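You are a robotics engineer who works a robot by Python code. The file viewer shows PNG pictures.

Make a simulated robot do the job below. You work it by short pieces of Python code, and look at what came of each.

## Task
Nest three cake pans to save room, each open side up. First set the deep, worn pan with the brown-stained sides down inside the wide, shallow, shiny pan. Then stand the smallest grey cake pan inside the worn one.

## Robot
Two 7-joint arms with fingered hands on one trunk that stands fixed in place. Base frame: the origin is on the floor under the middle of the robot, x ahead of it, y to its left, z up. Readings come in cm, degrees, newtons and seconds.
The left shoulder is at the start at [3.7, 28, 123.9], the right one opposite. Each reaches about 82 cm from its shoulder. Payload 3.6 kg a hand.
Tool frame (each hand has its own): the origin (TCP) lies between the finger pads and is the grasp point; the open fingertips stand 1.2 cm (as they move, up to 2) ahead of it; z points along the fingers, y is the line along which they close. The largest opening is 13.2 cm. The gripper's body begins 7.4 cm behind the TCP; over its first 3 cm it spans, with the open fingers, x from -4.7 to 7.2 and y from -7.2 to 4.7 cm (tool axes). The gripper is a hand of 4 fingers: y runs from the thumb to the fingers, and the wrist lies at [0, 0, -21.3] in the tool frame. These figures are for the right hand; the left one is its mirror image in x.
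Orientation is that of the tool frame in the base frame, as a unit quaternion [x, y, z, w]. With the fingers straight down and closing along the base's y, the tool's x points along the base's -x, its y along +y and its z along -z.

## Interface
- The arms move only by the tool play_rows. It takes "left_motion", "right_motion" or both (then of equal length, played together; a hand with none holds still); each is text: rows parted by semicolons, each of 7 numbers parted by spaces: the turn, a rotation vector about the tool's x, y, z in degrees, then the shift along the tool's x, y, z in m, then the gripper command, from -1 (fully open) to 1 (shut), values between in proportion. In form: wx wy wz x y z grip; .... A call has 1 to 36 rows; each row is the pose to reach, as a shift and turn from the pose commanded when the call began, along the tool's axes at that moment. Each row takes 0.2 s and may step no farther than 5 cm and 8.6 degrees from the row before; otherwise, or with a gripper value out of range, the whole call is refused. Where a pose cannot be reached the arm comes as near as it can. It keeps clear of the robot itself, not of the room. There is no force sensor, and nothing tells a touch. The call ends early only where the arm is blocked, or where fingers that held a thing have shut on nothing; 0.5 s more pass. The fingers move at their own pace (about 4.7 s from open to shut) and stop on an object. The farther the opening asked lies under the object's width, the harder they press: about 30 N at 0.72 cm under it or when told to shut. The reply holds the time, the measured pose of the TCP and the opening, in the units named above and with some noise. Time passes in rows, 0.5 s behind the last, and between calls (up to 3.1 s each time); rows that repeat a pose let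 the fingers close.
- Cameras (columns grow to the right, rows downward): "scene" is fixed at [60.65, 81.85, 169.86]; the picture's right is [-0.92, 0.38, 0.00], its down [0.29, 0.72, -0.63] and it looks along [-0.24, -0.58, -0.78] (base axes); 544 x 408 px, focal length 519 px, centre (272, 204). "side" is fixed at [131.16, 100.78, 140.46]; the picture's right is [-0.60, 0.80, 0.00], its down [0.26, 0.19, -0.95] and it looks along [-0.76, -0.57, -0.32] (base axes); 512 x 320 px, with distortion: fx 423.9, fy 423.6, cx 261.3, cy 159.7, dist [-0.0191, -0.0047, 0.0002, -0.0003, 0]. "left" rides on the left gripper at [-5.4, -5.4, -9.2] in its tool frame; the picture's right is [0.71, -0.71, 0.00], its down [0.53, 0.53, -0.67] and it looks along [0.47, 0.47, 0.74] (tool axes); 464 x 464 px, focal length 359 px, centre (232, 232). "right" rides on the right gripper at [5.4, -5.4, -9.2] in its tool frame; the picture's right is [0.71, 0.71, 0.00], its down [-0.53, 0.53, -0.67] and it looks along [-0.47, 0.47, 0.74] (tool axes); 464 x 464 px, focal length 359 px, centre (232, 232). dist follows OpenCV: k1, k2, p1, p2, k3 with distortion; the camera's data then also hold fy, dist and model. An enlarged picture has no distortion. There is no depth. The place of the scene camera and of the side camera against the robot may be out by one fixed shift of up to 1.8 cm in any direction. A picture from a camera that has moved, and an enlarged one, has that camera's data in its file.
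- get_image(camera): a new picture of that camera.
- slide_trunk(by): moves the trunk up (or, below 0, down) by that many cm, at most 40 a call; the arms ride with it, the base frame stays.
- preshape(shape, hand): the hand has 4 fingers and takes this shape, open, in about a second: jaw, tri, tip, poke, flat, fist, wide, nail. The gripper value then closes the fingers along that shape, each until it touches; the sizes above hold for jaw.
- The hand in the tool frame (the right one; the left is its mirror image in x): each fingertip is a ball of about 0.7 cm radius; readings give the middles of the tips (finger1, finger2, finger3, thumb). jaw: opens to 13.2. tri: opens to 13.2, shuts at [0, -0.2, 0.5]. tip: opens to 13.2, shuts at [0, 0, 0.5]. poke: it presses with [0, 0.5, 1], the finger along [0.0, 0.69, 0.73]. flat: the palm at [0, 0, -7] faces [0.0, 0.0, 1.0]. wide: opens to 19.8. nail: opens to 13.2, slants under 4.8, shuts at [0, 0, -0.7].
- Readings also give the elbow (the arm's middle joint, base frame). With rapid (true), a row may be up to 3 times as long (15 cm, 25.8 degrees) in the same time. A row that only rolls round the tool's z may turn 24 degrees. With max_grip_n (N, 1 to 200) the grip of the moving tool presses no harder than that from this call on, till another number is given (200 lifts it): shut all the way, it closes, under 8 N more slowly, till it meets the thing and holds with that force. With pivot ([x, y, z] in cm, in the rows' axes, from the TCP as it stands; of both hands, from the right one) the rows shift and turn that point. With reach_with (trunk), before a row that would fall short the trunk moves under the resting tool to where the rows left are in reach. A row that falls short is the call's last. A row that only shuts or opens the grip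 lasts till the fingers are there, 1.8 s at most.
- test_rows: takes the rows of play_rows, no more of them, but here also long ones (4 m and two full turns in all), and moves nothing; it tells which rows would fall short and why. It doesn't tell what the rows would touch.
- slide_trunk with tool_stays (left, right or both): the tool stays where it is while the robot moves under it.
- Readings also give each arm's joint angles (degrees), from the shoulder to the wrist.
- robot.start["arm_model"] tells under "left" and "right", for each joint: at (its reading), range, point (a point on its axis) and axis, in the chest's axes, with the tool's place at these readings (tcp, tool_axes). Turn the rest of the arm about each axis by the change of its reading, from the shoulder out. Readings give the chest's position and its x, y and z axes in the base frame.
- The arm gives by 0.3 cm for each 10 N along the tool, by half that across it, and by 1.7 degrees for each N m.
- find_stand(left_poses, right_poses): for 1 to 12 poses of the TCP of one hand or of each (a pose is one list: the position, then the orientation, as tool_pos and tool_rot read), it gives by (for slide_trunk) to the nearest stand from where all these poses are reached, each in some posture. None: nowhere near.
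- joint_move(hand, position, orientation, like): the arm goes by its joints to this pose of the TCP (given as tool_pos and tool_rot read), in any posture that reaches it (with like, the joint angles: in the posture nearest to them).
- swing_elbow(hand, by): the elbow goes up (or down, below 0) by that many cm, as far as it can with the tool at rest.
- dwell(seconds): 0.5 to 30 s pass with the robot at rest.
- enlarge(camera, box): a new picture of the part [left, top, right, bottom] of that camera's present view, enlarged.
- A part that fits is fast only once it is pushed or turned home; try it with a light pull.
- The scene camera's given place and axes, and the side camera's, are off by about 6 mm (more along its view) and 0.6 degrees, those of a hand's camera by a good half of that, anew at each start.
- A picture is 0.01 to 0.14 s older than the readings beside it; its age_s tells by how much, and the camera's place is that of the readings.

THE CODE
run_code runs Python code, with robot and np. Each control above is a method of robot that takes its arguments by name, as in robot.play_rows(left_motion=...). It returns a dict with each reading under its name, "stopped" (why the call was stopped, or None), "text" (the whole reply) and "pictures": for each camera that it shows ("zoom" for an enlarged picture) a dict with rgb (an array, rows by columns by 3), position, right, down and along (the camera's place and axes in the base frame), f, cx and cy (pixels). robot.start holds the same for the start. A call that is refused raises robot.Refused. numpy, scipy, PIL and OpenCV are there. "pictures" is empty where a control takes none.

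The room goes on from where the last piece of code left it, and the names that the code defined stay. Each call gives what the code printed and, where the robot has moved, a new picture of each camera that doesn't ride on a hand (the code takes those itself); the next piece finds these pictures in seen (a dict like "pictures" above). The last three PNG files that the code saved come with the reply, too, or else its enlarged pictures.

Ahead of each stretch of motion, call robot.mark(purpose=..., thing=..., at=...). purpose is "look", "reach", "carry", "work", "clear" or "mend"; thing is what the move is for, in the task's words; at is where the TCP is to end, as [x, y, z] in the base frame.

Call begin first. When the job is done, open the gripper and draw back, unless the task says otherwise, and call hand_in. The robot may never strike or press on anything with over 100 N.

Request:
begin()

```text
The code runs in /workdir/runs/start0.
time_s: 0.0
left_tool_pos: [40.55, 43.2, 110.06]
left_tool_rot: [0.0, 1.0, 0.0, 0.0]
left_grip_width: 13.19
left_shape: jaw
left_fingertips: [[-7.26, 0.0, 0.5], [0.0, 7.31, 0.45], [7.34, 0.0, 0.5], [-0.07, -7.32, 0.52]]
left_joint angles: [50.0, 84.4, -33.9, 106.9, -84.5, 101.6, -55.0]
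left_elbow: [15.86, 57.05, 125.63]
right_tool_pos: [41.74, 2.69, 116.81]
right_tool_rot: [0.0, 1.0, 0.0, -0.001]
right_grip_width: 13.21
right_shape: jaw
right_fingertips: [[7.16, -0.03, 0.53], [0.04, 7.14, 0.54], [-7.21, 0.04, 0.48], [0.02, -7.28, 0.43]]
right_joint angles: [97.7, 18.7, -57.9, 79.6, 94.7, -105.9, -8.0]
right_elbow: [34.77, -24.2, 130.07]
trunk travel left (down, up): [-50.8, 16.8]
chest position: [0.3, -0.03, 123.09]
chest axes: [[1.0, 0.0003, -0.0097], [-0.0004, 1.0, -0.0001], [0.0097, 0.0001, 1.0]]
at 0 s; pictures: scene, side
```

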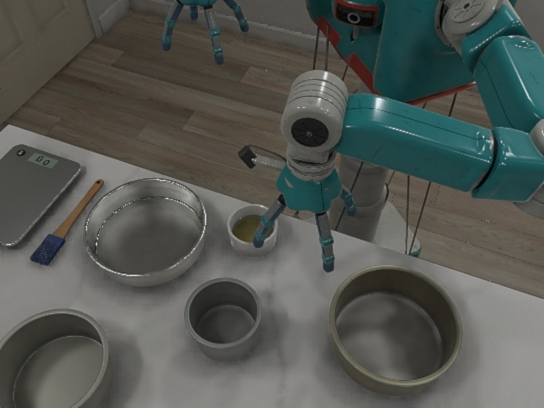

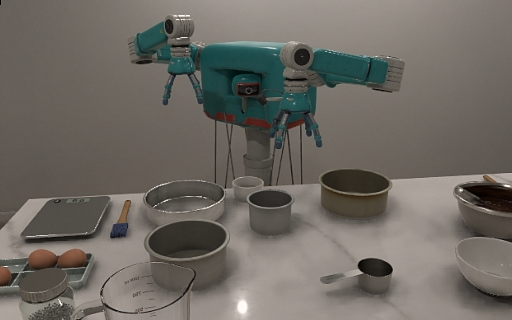

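```python
from PIL import Image
import json
print({k:v for k,v in robot.start.items() if k not in('pictures','text')})
for c,p in robot.start['pictures'].items(): print(c,{k:v for k,v in p.items() if k!='rgb'})
def save(p,name,s=1):
    im=Image.fromarray(np.array(p['rgb']).astype('uint8'))
    if s!=1: im=im.resize((int(im.width*s),int(im.height*s)),Image.LANCZOS)
    im.save(name)
L0=robot.get_image(camera='left'); R0=robot.get_image(camera='right')
save(L0['pictures']['left'],'l.png',2); save(R0['pictures']['right'],'r.png',2)
save(robot.start['pictures']['scene'],'s.png',2)
```

```text
{'stopped': None, 'time_s': 0.0, 'left_tool_pos': [40.55, 43.2, 110.06], 'left_tool_rot': [0.0, 1.0, 0.0, 0.0], 'left_grip_width': 13.19, 'left_shape': 'jaw', 'left_fingertips': [[-7.26, 0.0, 0.5], [0.0, 7.31, 0.45], [7.34, 0.0, 0.5], [-0.07, -7.32, 0.52]], 'left_joint angles': [50.0, 84.4, -33.9, 106.9, -84.5, 101.6, -55.0], 'left_elbow': [15.86, 57.05, 125.63], 'right_tool_pos': [41.74, 2.69, 116.81], 'right_tool_rot': [0.0, 1.0, 0.0, -0.001], 'right_grip_width': 13.21, 'right_shape': 'jaw', 'right_fingertips': [[7.16, -0.03, 0.53], [0.04, 7.14, 0.54], [-7.21, 0.04, 0.48], [0.02, -7.28, 0.43]], 'right_joint angles': [97.7, 18.7, -57.9, 79.6, 94.7, -105.9, -8.0], 'right_elbow': [34.77, -24.2, 130.07], 'trunk travel left (down, up)': [-50.8, 16.8], 'chest position': [0.3, -0.03, 123.09], 'chest axes': [[1.0, 0.0003, -0.0097], [-0.0004, 1.0, -0.0001], [0.0097, 0.0001, 1.0]], 'arm_model': {'left': {'at': [50.0, 84.37, -33.91, 106.87, -84.53, 101.6, -55.05], 'range': [[-66.0, 170.0], [-23.0, 147.0], [-147.0, 147.0], [2.0, 144.0], [-164.0, 164.0], [-115.0, 115.0], [-172.0, 172.0]], 'point': [[1.89, 21.45, 0.15], [3.43, 28.04, 0.84], [6.21, 36.97, 1.16], [15.41, 56.95, 2.58], [24.4, 54.19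, 4.79], [40.09, 43.2, 8.88], [40.14, 43.2, 3.38]], 'axis': [[0.0003, -0.9553, -0.2956], [0.6422, -0.2264, 0.7323], [-0.2971, -0.9542, -0.0345], [0.2282, -0.0358, -0.973], [-0.801, 0.5611, -0.2085], [0.5727, 0.8198, 0.0061], [-0.0097, -0.0007, 1.0]], 'slides': [False, False, False, False, False, False, False], 'tcp': [40.3, 43.21, -12.41], 'tool_axes': [[-1.0, -0.0003, -0.0097], [-0.0003, 1.0, 0.0007], [0.0097, 0.0007, -1.0]]}, 'right': {'at': [97.69, 18.67, -57.95, 79.56, 94.67, -105.9, -8.01], 'range': [[-66.0, 170.0], [-23.0, 147.0], [-147.0, 147.0], [2.0, 144.0], [-164.0, 164.0], [-115.0, 115.0], [-172.0, 172.0]], 'point': [[1.89, -21.47, 0.15], [3.88, -27.6, 2.33], [13.16, -27.46, 3.6], [34.65, -24.32, 7.32], [38.72, -16.01, 10.11], [41.28, 2.64, 15.51], [41.34, 2.64, 10.01]], 'axis': [[-0.0003, -0.9554, 0.2955], [0.1346, -0.2928, -0.9467], [0.9906, 0.0148, 0.1362], [-0.1278, -0.2592, 0.9573], [0.1309, 0.9524, 0.2754], [0.9903, -0.1389, 0.0095], [0.0096, 0.0001, -1.0]], 'slides': [False, False, False, False, False, False, False], 'tcp': [41.49, 2.64, -5.78], 'tool_axes': [[-1.0, -0.0005, -0.0096], [-0.0005, 1.0, 0.0001], [0.0096, 0.0001, -1.0]]}}}
scene {'position': array([ 60.65,  81.85, 169.86]), 'right': array([-0.9249,  0.3802,  0.    ]), 'down': array([ 0.2949,  0.7173, -0.6313]), 'along': array([-0.24  , -0.5839, -0.7755]), 'f': 519.2, 'cx': 272.0, 'cy': 204.0, 'age_s': 0.092}
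right {'position': array([ 36.43,  -2.65, 126.09]), 'right': array([-0.7068,  0.7074,  0.0009]), 'down': array([0.527 , 0.5258, 0.6677]), 'along': array([ 0.4719,  0.4724, -0.7445]), 'f': 358.6, 'cx': 232.0, 'cy': 232.0, 'age_s': 0.045}
left {'position': array([ 46.1 ,  37.74, 119.19]), 'right': array([-7.071e-01, -7.071e-01,  4.000e-04]), 'down': array([-0.5258,  0.5261,  0.6683]), 'along': array([-0.4727,  0.4723, -0.7439]), 'f': 358.6, 'cx': 232.0, 'cy': 232.0, 'age_s': 0.029}
side {'position': array([131.16, 100.78, 140.46]), 'right': array([-0.601 ,  0.7993,  0.    ]), 'down': array([ 0.259 ,  0.1947, -0.9461]), 'along': array([-0.7562, -0.5685, -0.324 ]), 'f': 423.9, 'cx': 261.3, 'cy': 159.7, 'fy': 423.6, 'dist': array([-0.0191, -0.0047,  0.0002, -0.0003,  0.    ]), 'model': 'radial', 'age_s': 0.066}
at 0 s; pictures: l.png, r.png, s.png
```

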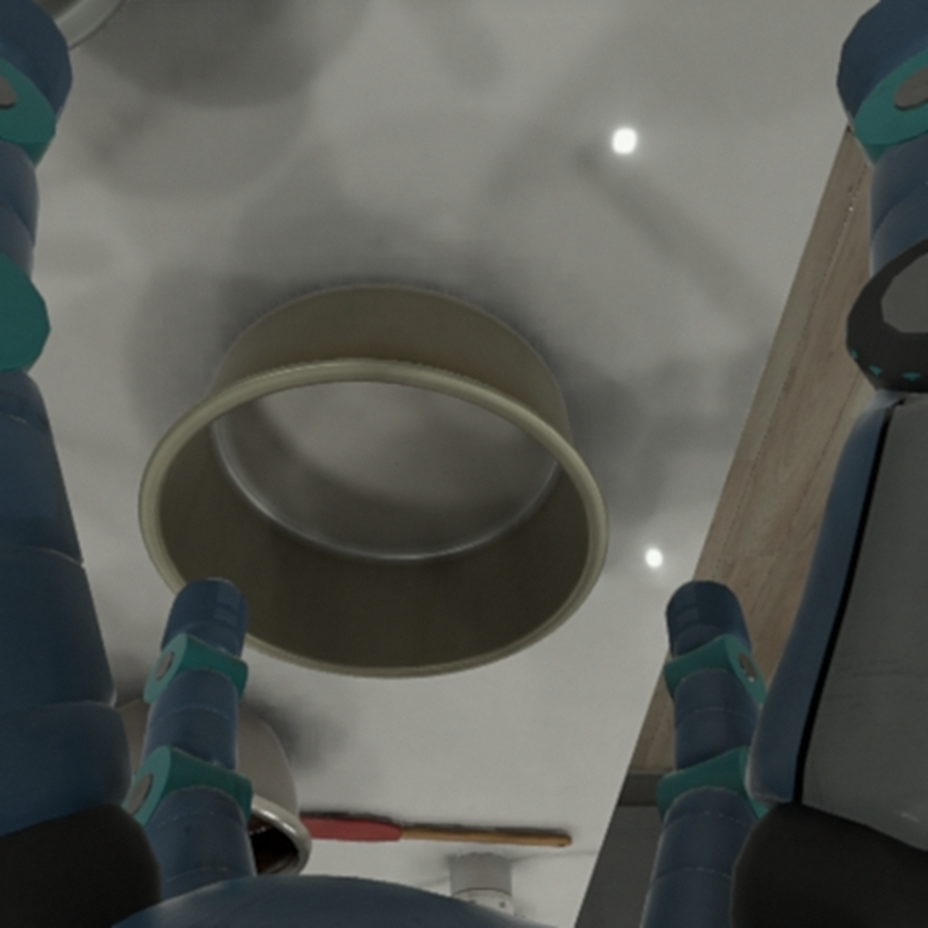

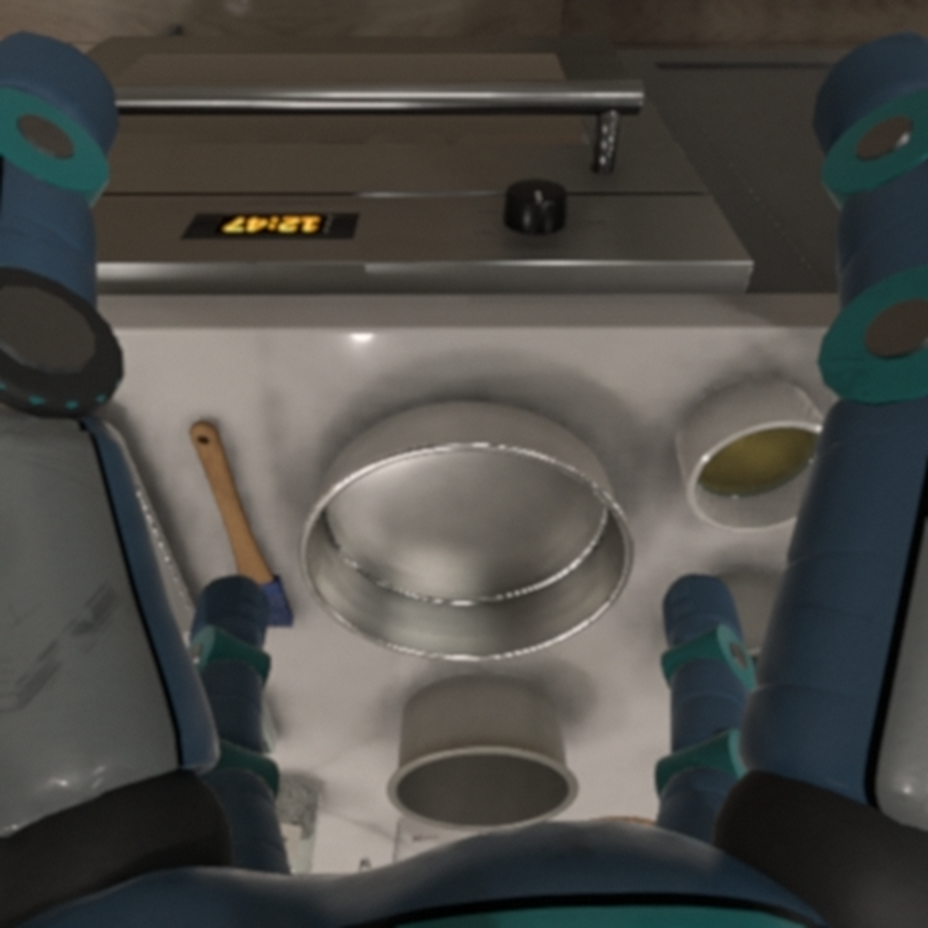

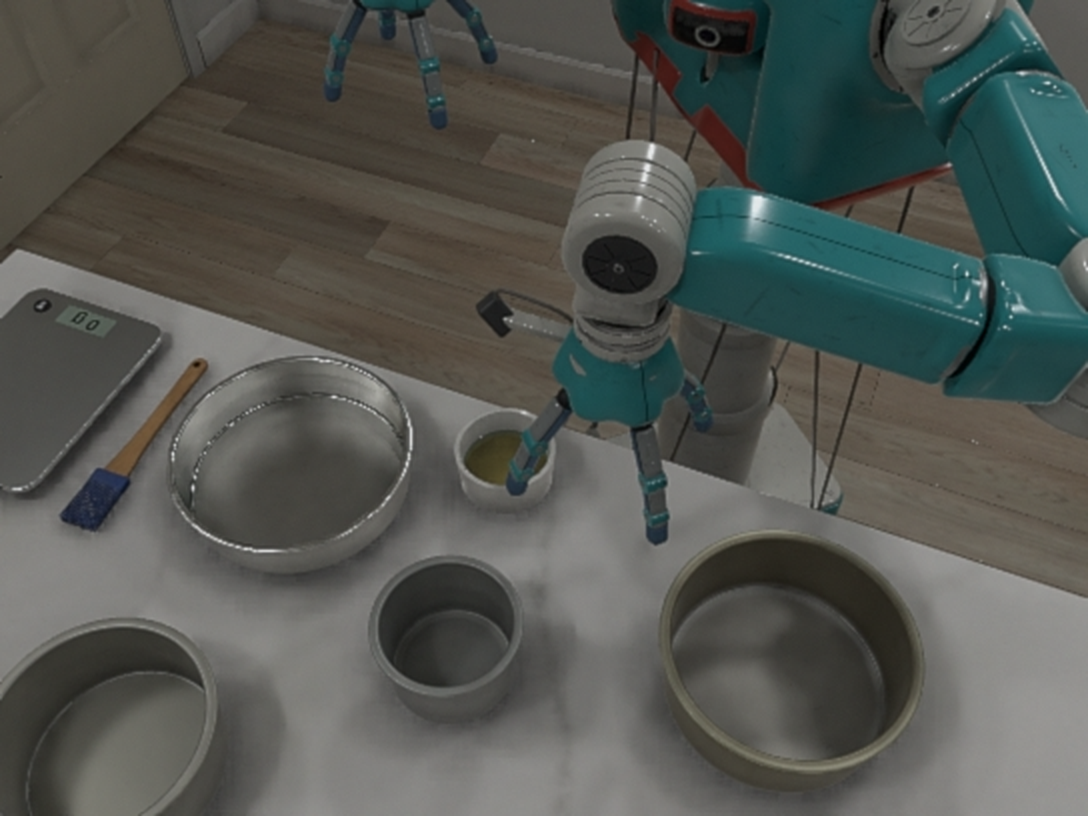

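```python
Z={}
Z['side1']=robot.enlarge(camera='side',box=[130,160,310,295])['pictures']['zoom']
Z['side2']=robot.enlarge(camera='side',box=[300,150,420,230])['pictures']['zoom']
Z['sc1']=robot.enlarge(camera='scene',box=[60,160,300,380])['pictures']['zoom']
Z['sc2']=robot.enlarge(camera='scene',box=[310,245,480,408])['pictures']['zoom']
for k,p in Z.items(): print(k,p['rgb'].shape,{a:b for a,b in p.items() if a!='rgb'})
save(Z['side1'],'a.png',2);save(Z['side2'],'b.png',2);save(Z['sc1'],'c.png',2)
```

```text
side1 (320, 512, 3) {'position': array([131.16, 100.78, 140.46]), 'right': array([-0.601 ,  0.7993,  0.    ]), 'down': array([ 0.259 ,  0.1947, -0.9461]), 'along': array([-0.7562, -0.5685, -0.324 ]), 'f': 1000.8, 'cx': 353.8, 'cy': -0.9, 'age_s': 0.066}
side2 (320, 512, 3) {'position': array([131.16, 100.78, 140.46]), 'right': array([-0.601 ,  0.7993,  0.    ]), 'down': array([ 0.259 ,  0.1947, -0.9461]), 'along': array([-0.7562, -0.5685, -0.324 ]), 'f': 1689.0, 'cx': -138.4, 'cy': 38.7, 'age_s': 0.066}
sc1 (408, 544, 3) {'position': array([ 60.65,  81.85, 169.86]), 'right': array([-0.9249,  0.3802,  0.    ]), 'down': array([ 0.2949,  0.7173, -0.6313]), 'along': array([-0.24  , -0.5839, -0.7755]), 'f': 962.9, 'cx': 442.6, 'cy': 81.6, 'age_s': 0.092}
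sc2 (408, 544, 3) {'position': array([ 60.65,  81.85, 169.86]), 'right': array([-0.9249,  0.3802,  0.    ]), 'down': array([ 0.2949,  0.7173, -0.6313]), 'along': array([-0.24  , -0.5839, -0.7755]), 'f': 1299.6, 'cx': -35.9, 'cy': -102.6, 'age_s': 0.092}
at 0 s; pictures: a.png, b.png, c.png
```

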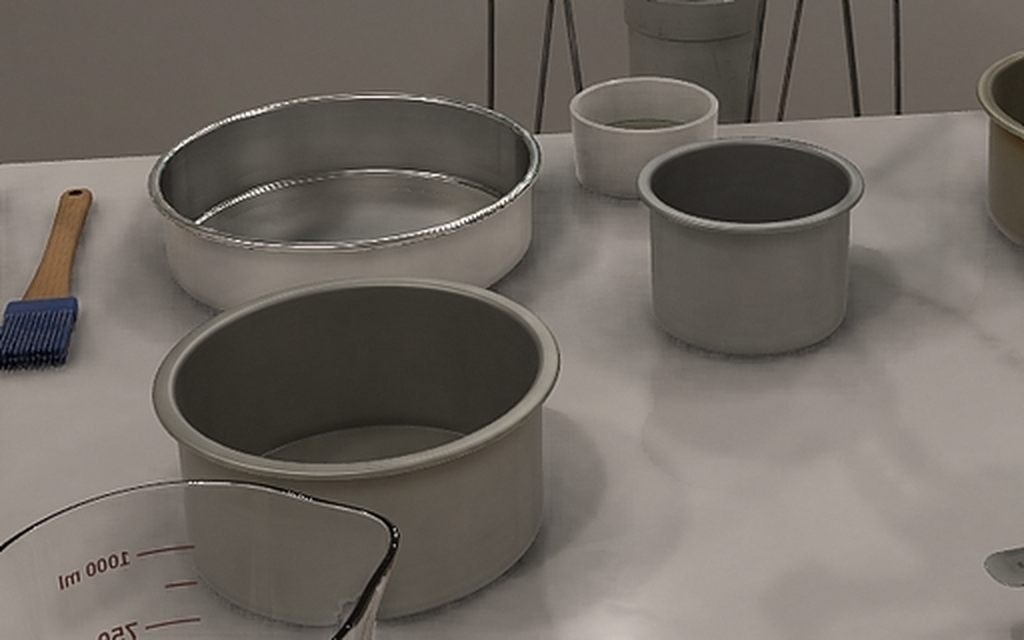

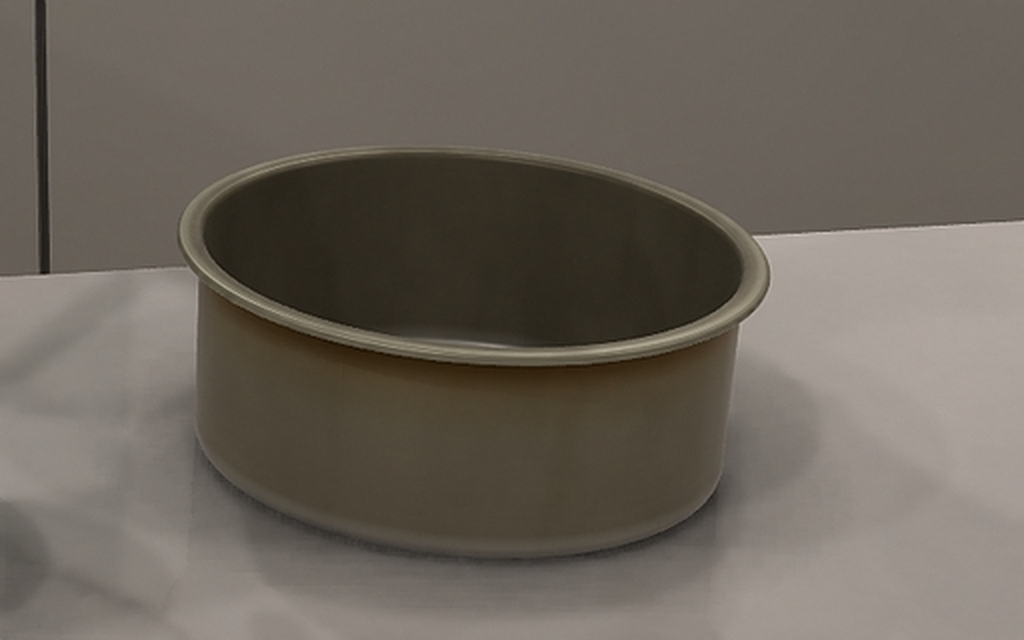

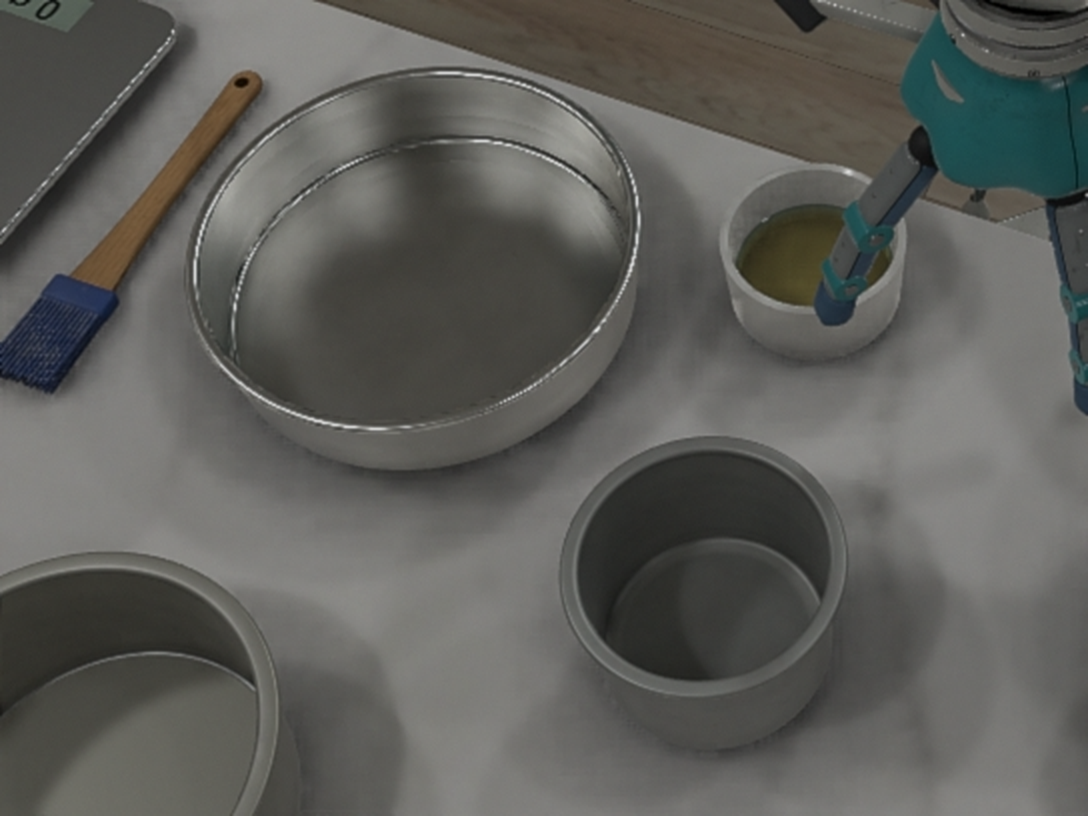

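```python
from scipy.optimize import least_squares
from PIL import ImageDraw
def proj(p,P):
    d=np.atleast_2d(P)-np.array(p['position'])
    z=d@np.array(p['along']); x=d@np.array(p['right'])/z; y=d@np.array(p['down'])/z
    if 'dist' in p:
        k1,k2,p1,p2,k3=p['dist']; r2=x*x+y*y; s=1+k1*r2+k2*r2**2
        x,y=x*s+2*p1*x*y+p2*(r2+2*x*x), y*s+p1*(r2+2*y*y)+2*p2*x*y
    return np.c_[p['cx']+p['f']*x,p['cy']+p.get('fy',p['f'])*y]
def ray(p,u,v):
    d=np.array(p['along'])+np.array(p['right'])*(u-p['cx'])/p['f']+np.array(p['down'])*(v-p['cy'])/p['f']
    return np.array(p['position']),d/np.linalg.norm(d)
def onz(p,u,v,z):
    o,d=ray(p,u,v); return o+d*(z-o[2])/d[2]
th=np.linspace(0,2*np.pi,720)
def circ(x,y,z,r): return np.c_[x+r*np.cos(th),y+r*np.sin(th),np.full_like(th,z)]
def bbox(p,c):
    q=proj(p,circ(*c))*2; return np.r_[q.min(0),q.max(0)]
S=robot.start['pictures']; 
obs={'worn':[(S['left'],[139,359,608,677]),(S['scene'],[659,531,924,773]),(Z['side2'],[177,146,771,366])],
'shiny':[(S['right'],[301,442,634,661]),(Z['sc1'],[186,67,642,434]),(Z['side1'],[148,93,542,251])],
'small':[(Z['sc1'],[559,435,848,697]),(Z['side1'],[637,138,865,232])]}
fit={}
for k,ob in obs.items():
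    f=lambda c:np.concatenate([(bbox(p,c)-np.array(b))/2/p['f']*np.linalg.norm(np.array(p['position'])-c[:3]) for p,b in ob])
    r=least_squares(f,[45,35,95,8]); fit[k]=r.x; print(k,r.x.round(2),r.fun.round(2))
    for p,b in ob:
        rr=least_squares(lambda c:bbox(p,[c[0],c[1],r.x[2],c[2]])-np.array(b),[45,35,8]); print('   ',rr.x.round(2),rr.fun.round(1))
```

```text
worn [31.25 56.83 98.57  9.82] [ 1.02  0.51  0.63  0.09 -0.73  0.89 -0.43  1.3  -0.32 -0.47 -0.26 -0.64]
    [32.03 57.1   9.92] [-0.3  0.3  0.3 -0.5]
    [30.17 56.08  9.78] [-0.2  0.2  0.2 -0.2]
    [32.43 57.69  9.69] [-0.5  1.6  0.5 -1.3]
shiny [60.94 22.63 96.07 10.65] [ 0.18 -0.69  0.46 -0.4  -0.42  0.82 -0.53  0.55  0.01 -0.59 -0.33 -0.91]
    [61.7  22.96 10.65] [-0.2  0.2  0.2 -0.3]
    [60.31 21.98 10.83] [-1.3  1.8  1.4 -1.6]
    [62.09 24.08 10.66] [-0.2  0.4  0.2 -0.4]
small [53.15 44.52 97.5   5.96] [ 0.26  0.28  0.25  0.28 -0.35 -0.16 -0.36 -0.19]
    [53.28 44.14  5.98] [-0.1  0.1  0.1 -0.1]
    [53.27 45.04  5.94] [-0.   0.1  0.  -0.1]
at 0 s; pictures: none, as the robot has not moved
```

```python
from scipy.spatial.transform import Rotation as Rot
def tips(r,h):
    R=Rot.from_quat(r[h+'_tool_rot']); return np.array(r[h+'_tool_pos'])+R.apply(np.array(r[h+'_fingertips']))
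def overlay(p,name,pts=[],curves=[],s=2):
    im=Image.fromarray(np.array(p['rgb']).astype('uint8')); im=im.resize((im.width*s,im.height*s),Image.LANCZOS); d=ImageDraw.Draw(im)
    for P in pts:
        for q in proj(p,P)*s: d.ellipse([q[0]-2,q[1]-2,q[0]+2,q[1]+2],fill='red')
    for C in curves:
        for q in proj(p,C[::6])*s: d.ellipse([q[0]-.7,q[1]-.7,q[0]+.7,q[1]+.7],fill='yellow')
    im.save(name)
TL=tips(robot.start,'left');TR=tips(robot.start,'right')
Z['sideh']=robot.enlarge(camera='side',box=[150,60,330,170])['pictures']['zoom']
Z['schl']=robot.enlarge(camera='scene',box=[235,170,375,285])['pictures']['zoom']
Z['schr']=robot.enlarge(camera='scene',box=[145,0,265,90])['pictures']['zoom']
for k,n in (('sideh','a'),('schl','b'),('schr','c')):
    overlay(Z[k],n+'.png',[TL,TR]); print(k,(proj(Z[k],TL)*2).round(0).tolist(),(proj(Z[k],TR)*2).round(0).tolist(),Z[k]['f'])
```

```text
sideh [[726.0, 494.0], [954.0, 483.0], [898.0, 423.0], [686.0, 432.0]] [[274.0, 200.0], [275.0, 234.0], [79.0, 239.0], [91.0, 203.0]] 1203.4
schl [[166.0, 575.0], [662.0, 749.0], [828.0, 350.0], [359.0, 204.0]] [[75.0, -961.0], [-102.0, -737.0], [-474.0, -833.0], [-277.0, -1050.0]] 1842.1
schr [[968.0, 2276.0], [1601.0, 2499.0], [1814.0, 1989.0], [1214.0, 1802.0]] [[851.0, 314.0], [625.0, 599.0], [150.0, 477.0], [402.0, 199.0]] 2353.8
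at 0 s; pictures: a.png, b.png, c.png
```

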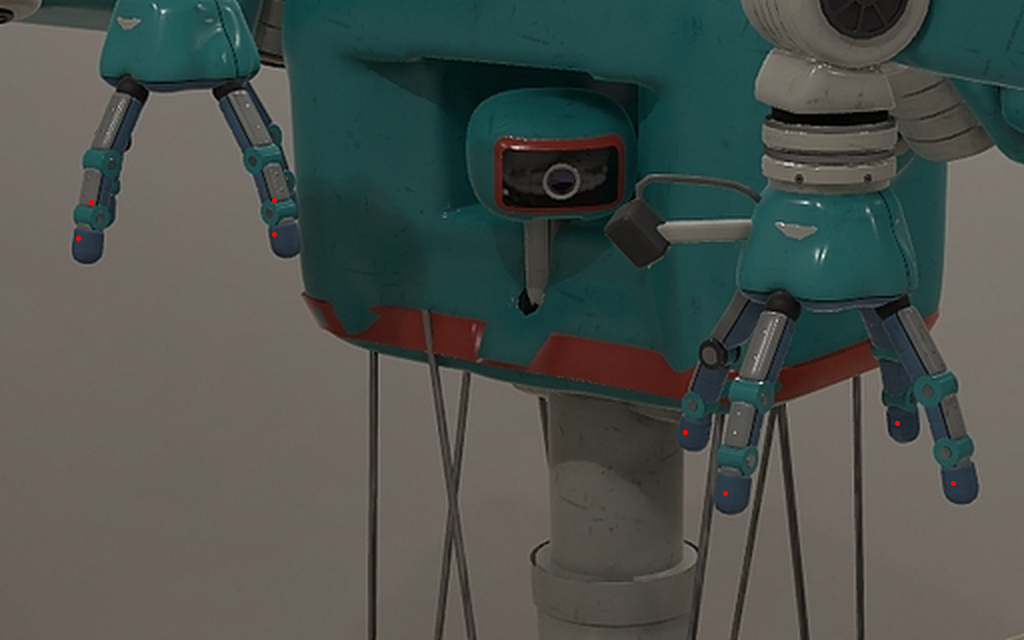

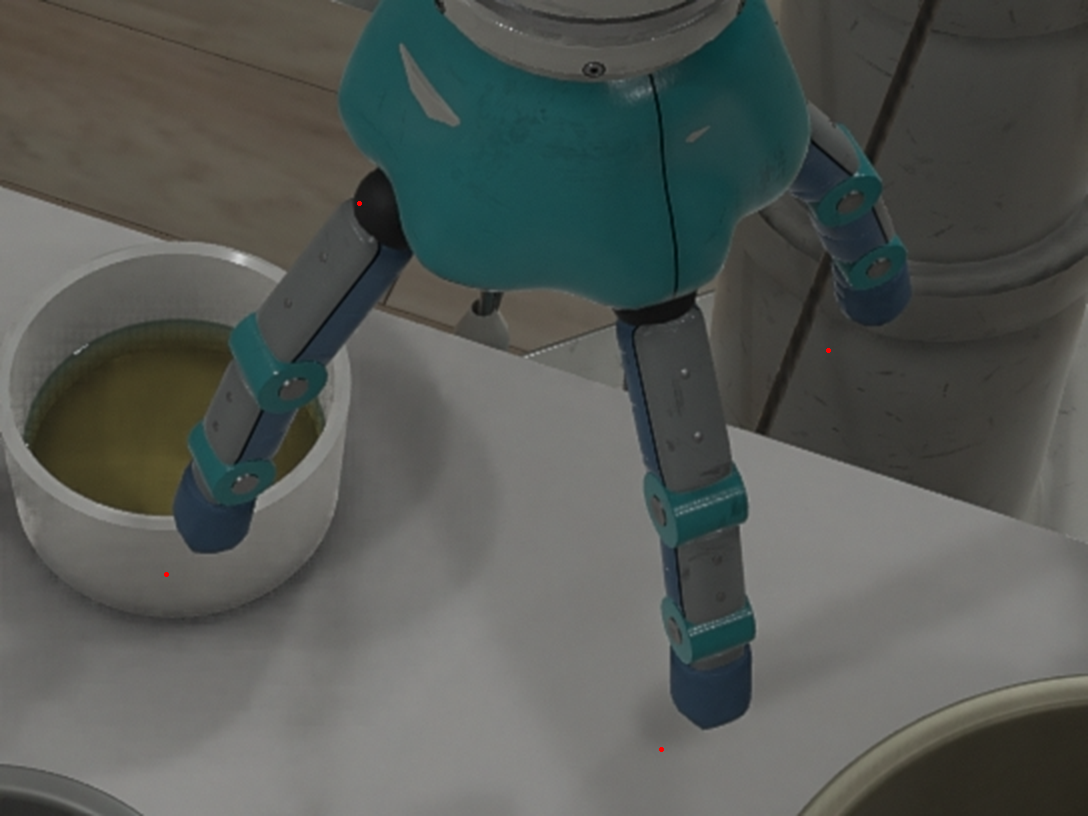

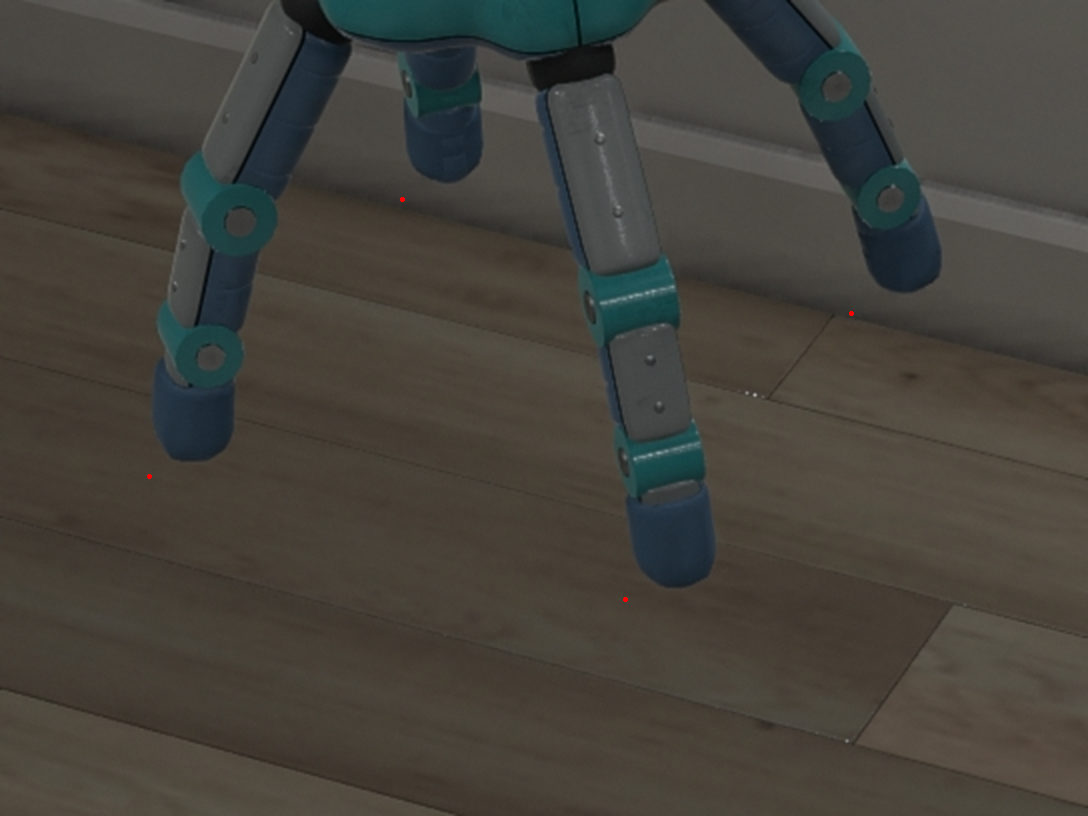

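```python
def corr(p,c):
    q=dict(p); R=Rot.from_rotvec(np.radians(c[3:6]))
    q['position']=np.array(p['position'])+c[:3]
    for k in('right','down','along'): q[k]=R.apply(np.array(p[k]))
    return q
pts=[('side',Z['sideh'],TL[0],(731,497)),('side',Z['sideh'],TL[1],(960,487)),('side',Z['sideh'],TL[2],(903,428)),('side',Z['sideh'],TL[3],(694,436)),('side',Z['sideh'],TR[1],(285,243)),('side',Z['sideh'],TR[2],(87,250)),
('scene',Z['schl'],TL[0],(212,517)),('scene',Z['schl'],TL[1],(711,692)),('scene',Z['schl'],TL[2],(873,293)),
('scene',Z['schr'],TR[0],(904,257)),('scene',Z['schr'],TR[1],(674,549)),('scene',Z['schr'],TR[2],(193,425)),('scene',Z['schr'],TR[3],(445,148))]
rims=[('worn','left',S['left'],[139,359,608,677]),('worn','scene',S['scene'],[659,531,924,773]),('worn','side',Z['side2'],[177,146,771,366]),
('shiny','right',S['right'],[301,442,634,661]),('shiny','scene',Z['sc1'],[186,67,642,434]),('shiny','side',Z['side1'],[148,93,542,251]),
('small','scene',Z['sc1'],[559,435,848,697]),('small','side',Z['side1'],[637,138,865,232])]
cams=['scene','side','left','right']; names=['worn','shiny','small']
def tbbox(p,c,t=0.3):
    # torus rim, outer radius c[3]
    qs=[proj(p,circ(c[0],c[1],c[2]+t*np.sin(a),c[3]-t+t*np.cos(a))[::2]) for a in np.linspace(-np.pi/2,np.pi/2,7)]
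    q=np.vstack(qs)*2; return np.r_[q.min(0),q.max(0)]
def unpack(x):
    sh=x[:3]; C={c:x[3+6*i:9+6*i].copy() for i,c in enumerate(cams)}
    for c in('scene','side'): C[c][:3]+=sh
    O={n:x[27+4*i:31+4*i] for i,n in enumerate(names)}
    return C,O
def res(x):
    C,O=unpack(x); r=[x[:3]/1.0,x[3:15]/0.5,x[15:27]/0.25]
    for c,p,P,uv in pts:
        r.append((proj(corr(p,C[c]),P)[0]-np.array(uv)/2)/p['f']*np.linalg.norm(P-p['position'])/0.12)
    for n,c,p,b in rims:
        r.append((tbbox(corr(p,C[c]),O[n])-b)/2/p['f']*np.linalg.norm(O[n][:3]-p['position'])/0.07)
    return np.concatenate(r)
x0=np.r_[np.zeros(27),fit['worn'],fit['shiny'],fit['small']]
sol=least_squares(res,x0); C,O=unpack(sol.x)
print({k:v.round(2) for k,v in C.items()}); print({k:v.round(2) for k,v in O.items()}); print(sol.fun.round(1))
print(np.sqrt(np.diag(np.linalg.inv(sol.jac.T@sol.jac)))[27:].round(2))
# bottoms
for n,p,l,r_,b in(('worn',Z['side2'],196,724,558),('small',Z['side1'],652,847,354)):
    pc=corr(p,C['side'])
    rr=least_squares(lambda c:(bbox(pc,[O[n][0],O[n][1],c[0],c[1]])[[0,2,3]]-[l,r_,b]),[90,6]); print(n,rr.x,rr.fun)
for n,p,i,b,rad in(('shiny',corr(Z['sc1'],C['scene']),3,471,9.9),('shiny',corr(S['right'],C['right']),1,401,9.9),('worn',corr(S['left'],C['left']),1,285,8.8),('small',corr(Z['sc1'],C['scene']),3,751,5.0)):
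    rr=least_squares(lambda c:(bbox(p,[O[n][0],O[n][1],c[0],rad])[i]-b),[90]); print(n,rr.x)
```

```text
{'scene': array([ 1.1 ,  0.53, -0.1 ,  0.2 , -0.24, -0.05]), 'side': array([ 0.69,  0.1 , -0.83, -0.52,  0.4 , -0.02]), 'left': array([-0.43,  0.07, -0.36, -0.06,  0.15,  0.12]), 'right': array([-0.24, -0.22,  0.09,  0.09, -0.08,  0.01])}
{'worn': array([31.63, 56.93, 98.36,  9.77]), 'shiny': array([61.7 , 22.99, 95.97, 10.73]), 'small': array([54.76, 45.55, 98.34,  5.85])}
[ 0.8  0.3 -0.4  0.6  0.5  0.6  0.4 -0.5 -0.1 -0.2 -0.4 -0.8 -1.   0.8
 -0.  -1.7  0.3 -1.5 -0.3  0.6  0.5 -1.  -0.9  0.4  0.4 -0.3  0.   1.1
  0.3  0.5  0.   0.6  0.5 -0.1  1.  -0.9  0.7  0.3 -0.1  0.4 -0.2 -0.4
 -0.9 -0.5  0.1 -1.3  0.3  0.2 -1.2  1.2 -0.5  0.5 -0.3  1.1 -0.2 -0.8
  0.3 -0.6 -0.6  0.   0.7  0.2 -0.6 -0.2  0.1 -0.1 -0.9  0.1  1.  -0.1
  0.9 -0.2 -0.3  0.4 -0.7 -0.4  0.3  0.9  0.3 -0.2  0.5 -0.4 -1.9 -0.6
  1.2]
[0.12 0.1  0.12 0.04 0.1  0.1  0.11 0.03 0.1  0.09 0.11 0.03]
worn [91.15103191  8.88089693] [-0.99460582 -0.88121017 -0.12390471]
small [91.19310587  5.12124829] [0.29783598 0.29556578 0.00225416]
shiny [91.14188714]
shiny [91.09661992]
worn [91.26301386]
small [90.84871692]
at 0 s; pictures: none, as the robot has not moved
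```

```python
from scipy.interpolate import CubicSpline
R0t=Rot.from_quat([0,1,0,0])
cmd=np.array(robot.start['left_tool_pos'],float)
def rows(P,G):
    if np.isscalar(G): G=[G]*len(P)
    return '; '.join('0 0 0 %.5f %.5f %.5f %.4f'%(*(R0t.inv().apply(np.array(p)-cmd)/100),g) for p,g in zip(P,G))
W=[[31.63,56.93,102.5],[31.63,56.93,95.3],[31.63,56.93,106.5],[61.7,23,106.5],[61.7,23,95.3],[61.7,23,104],[54.76,45.55,104],[54.76,45.55,96.5],[54.76,45.55,107.5],[61.7,23,107.5],[61.7,23,96.5],[61.7,23,110]]
print(robot.test_rows(left_motion=rows(W,-1))['text'])
print(onz(corr(Z['sc1'],C['scene']),813/2,240/2,95.8))
```

```text
every row is in reach
left fingertips at the last pose, as now bent (base frame): [[68.9, 23.0, 109.7], [61.6, 30.3, 109.7], [54.3, 23.0, 109.7], [61.6, 15.7, 109.7]]
[44.20308541 30.23126993 95.8       ]
at 0 s; pictures: scene, side
```

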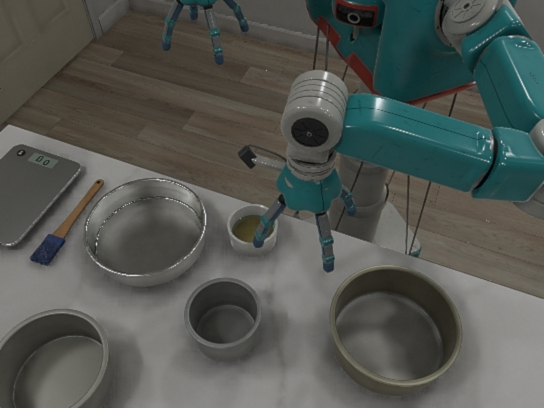

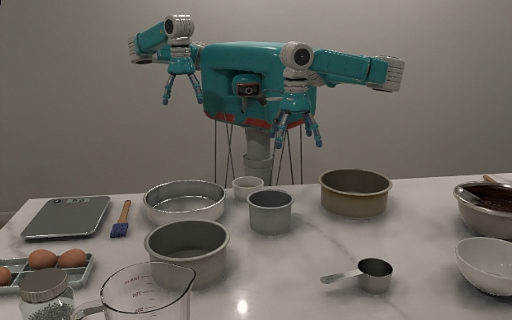

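```python
def path(way,n,rnd=3.0):
    pts=[cmd.copy()]+[np.array(w,float) for w in way]
    out=[pts[0]]
    for i in range(1,len(pts)-1):
        a,b,c=pts[i-1:i+2]; ra=min(rnd,np.linalg.norm(a-b)*.5); rc=min(rnd*1.5,np.linalg.norm(c-b)*.5)
        A=b+(a-b)/np.linalg.norm(a-b)*ra; B=b+(c-b)/np.linalg.norm(c-b)*rc
        for t in np.linspace(0,1,15): out.append((1-t)**2*A+2*t*(1-t)*b+t*t*B)
    out.append(pts[-1]); out=np.array(out)
    s=np.r_[0,np.cumsum(np.linalg.norm(np.diff(out,axis=0),axis=1))]
    t=(np.arange(n)+.5)/n; v=np.sin(np.pi/2*np.minimum(1,np.minimum(t,1-t)/.35)); u=np.cumsum(v)/v.sum()*s[-1]
    return np.c_[[np.interp(u,s,out[:,k]) for k in range(3)]].T
gw=lambda w:1-w/9.9
def show(r):
    print({k:r[k] for k in('stopped','time_s','left_tool_pos','left_tool_rot','left_grip_width','left_fingertips','left_joint angles')})
def play(P,G,**kw):
    global cmd,last
    last=robot.play_rows(left_motion=rows(P,G),**kw); cmd=np.array(P[-1],float); show(last); return last
robot.mark(purpose='reach',thing='deep, worn pan',at=[31.63,56.93,95.5])
show(robot.preshape(shape='wide',hand='left'))
r=play(path([[31.63,56.93,106],[31.63,56.93,101.5]],10),gw(12.8))
print(r['text'])
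L1=robot.get_image(camera='left')['pictures']['left']
overlay(corr(L1,C['left']),'a.png',[tips(r,'left')],[circ(*O['worn'])])
z=robot.enlarge(camera='side',box=[290,110,430,230])['pictures']['zoom']; overlay(corr(z,C['side']),'b.png',[tips(r,'left')],[circ(*O['worn'])])
z=robot.enlarge(camera='scene',box=[300,220,500,408])['pictures']['zoom']; overlay(corr(z,C['scene']),'c.png',[tips(r,'left')],[circ(*O['worn'])])
```

```text
{'stopped': None, 'time_s': 0.9, 'left_tool_pos': [40.52, 43.21, 110.08], 'left_tool_rot': [0.0, 1.0, 0.0, -0.001], 'left_grip_width': 19.31, 'left_fingertips': [[-10.43, 0.01, -1.72], [0.07, 10.41, -1.7], [10.37, 0.02, -1.7], [0.07, -10.38, -1.73]], 'left_joint angles': [50.0, 84.4, -33.9, 106.9, -84.5, 101.6, -55.0]}
{'stopped': None, 'time_s': 3.9, 'left_tool_pos': [31.59, 56.99, 101.61], 'left_tool_rot': [0.0, 1.0, 0.0, -0.001], 'left_grip_width': 12.72, 'left_fingertips': [[-7.05, 0.04, 0.47], [0.03, 7.14, 0.47], [7.09, -0.03, 0.55], [0.02, -6.98, 0.46]], 'left_joint angles': [19.4, 112.3, -39.2, 106.6, -72.9, 66.0, -82.6]}
time_s: 3.9
left_tool_pos: [31.59, 56.99, 101.61]
left_tool_rot: [0.0, 1.0, 0.0, -0.001]
left_grip_width: 12.72
left_shape: wide
left_fingertips: [[-7.05, 0.04, 0.47], [0.03, 7.14, 0.47], [7.09, -0.03, 0.55], [0.02, -6.98, 0.46]]
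left_joint angles: [19.4, 112.3, -39.2, 106.6, -72.9, 66.0, -82.6]
left_elbow: [4.65, 57.52, 133.93]
right_tool_pos: [41.7, 2.69, 116.85]
right_tool_rot: [0.0, 1.0, 0.0, -0.001]
right_grip_width: 13.21
right_shape: jaw
right_fingertips: [[7.16, -0.03, 0.53], [0.04, 7.14, 0.54], [-7.21, 0.04, 0.48], [0.02, -7.28, 0.43]]
right_joint angles: [97.7, 18.7, -57.9, 79.5, 94.7, -106.0, -8.0]
right_elbow: [34.77, -24.2, 130.07]
left joints allow a turn about the tool's z of: [90.0, -250.0]
trunk travel left (down, up): [-50.8, 16.8]
chest position: [0.28, -0.03, 123.09]
chest axes: [[1.0, 0.0003, -0.0096], [-0.0003, 1.0, -0.0001], [0.0096, 0.0001, 1.0]]
at 4 s; pictures: scene, side, a.png, b.png, c.png
```

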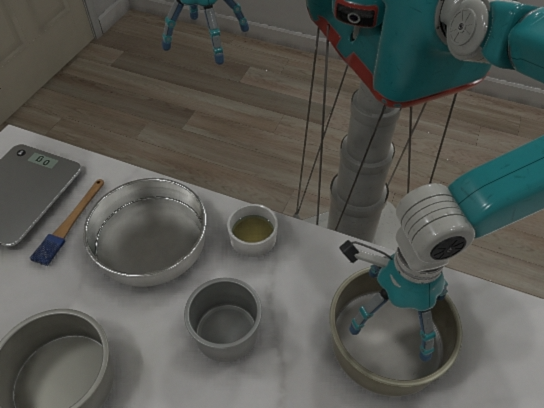

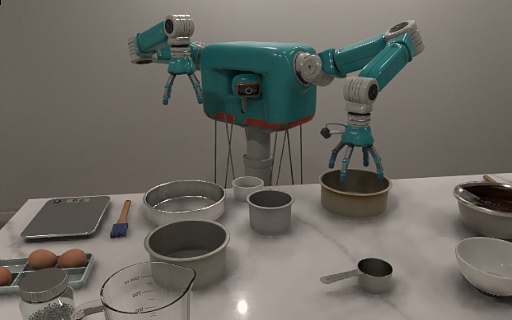

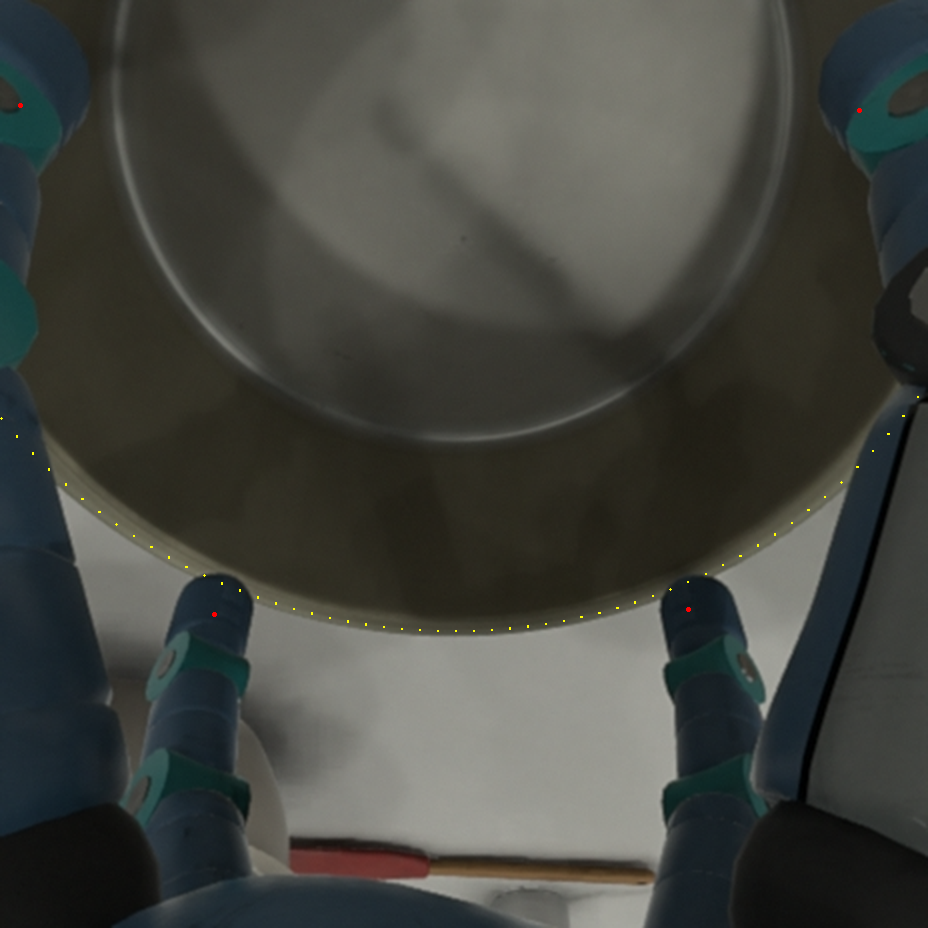

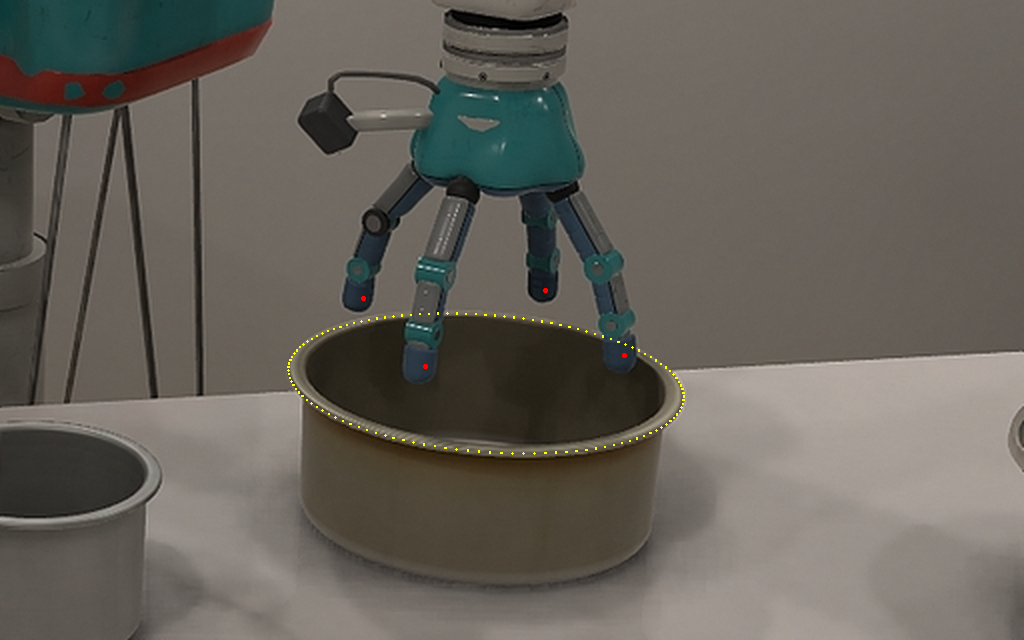

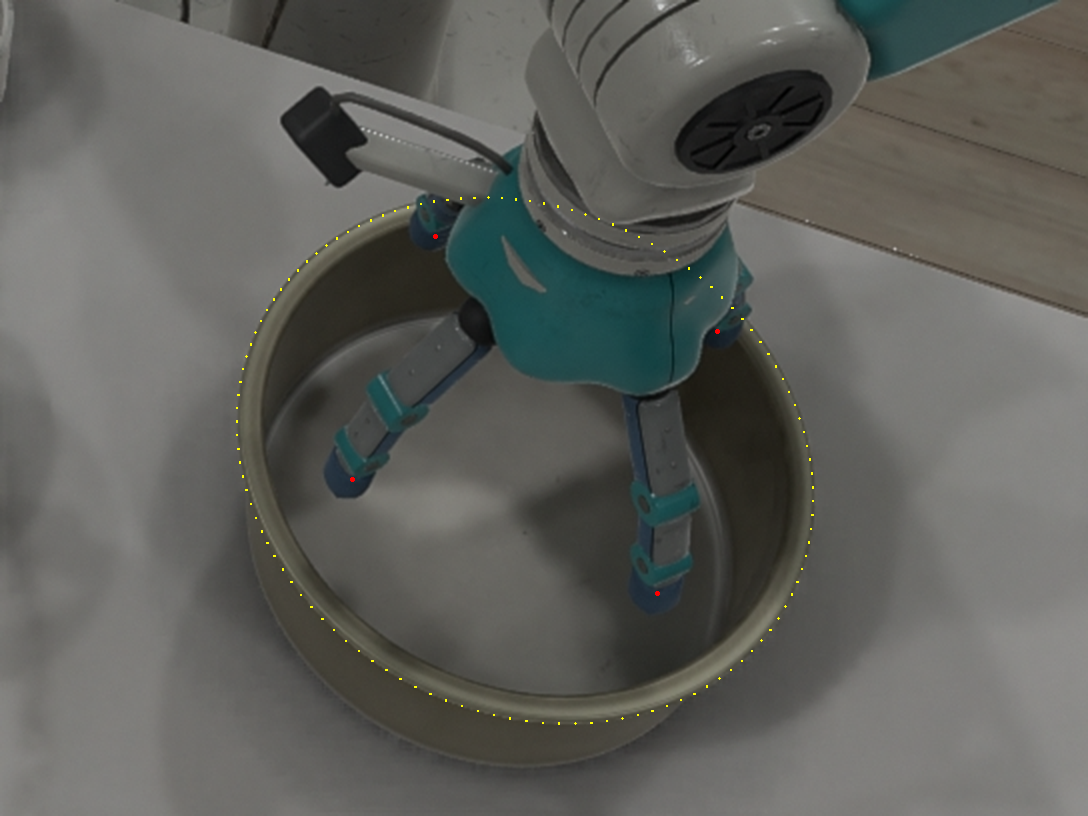

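```python
P=list(path([[31.55,57.02,95.3]],5)); G=[gw(12.8)]*3+[gw(13.2),gw(13.6)]
P+= [P[-1]]; G+=[gw(15.5)]
r=play(P,G,max_grip_n=20)
def look(r,sb,cb,curves=[]):
    global Lp,zs,zc
    Lp=corr(robot.get_image(camera='left')['pictures']['left'],C['left']); overlay(Lp,'a.png',[],curves)
    zs=corr(robot.enlarge(camera='side',box=sb)['pictures']['zoom'],C['side']); overlay(zs,'b.png',[],curves)
    zc=corr(robot.enlarge(camera='scene',box=cb)['pictures']['zoom'],C['scene']); overlay(zc,'c.png',[],curves)
look(r,[290,110,430,230],[300,220,500,408],[circ(*O['worn'])])
```

```text
{'stopped': None, 'time_s': 6.2, 'left_tool_pos': [31.4, 57.04, 95.52], 'left_tool_rot': [0.0, 1.0, 0.0, -0.001], 'left_grip_width': 15.16, 'left_fingertips': [[-8.04, 0.01, 0.03], [-0.02, 7.9, 0.03], [7.9, 0.02, 0.1], [0.0, -7.99, 0.06]], 'left_joint angles': [16.4, 105.3, -41.7, 105.2, -80.6, 61.5, -80.0]}
at 6 s; pictures: scene, side, a.png, b.png, c.png
```

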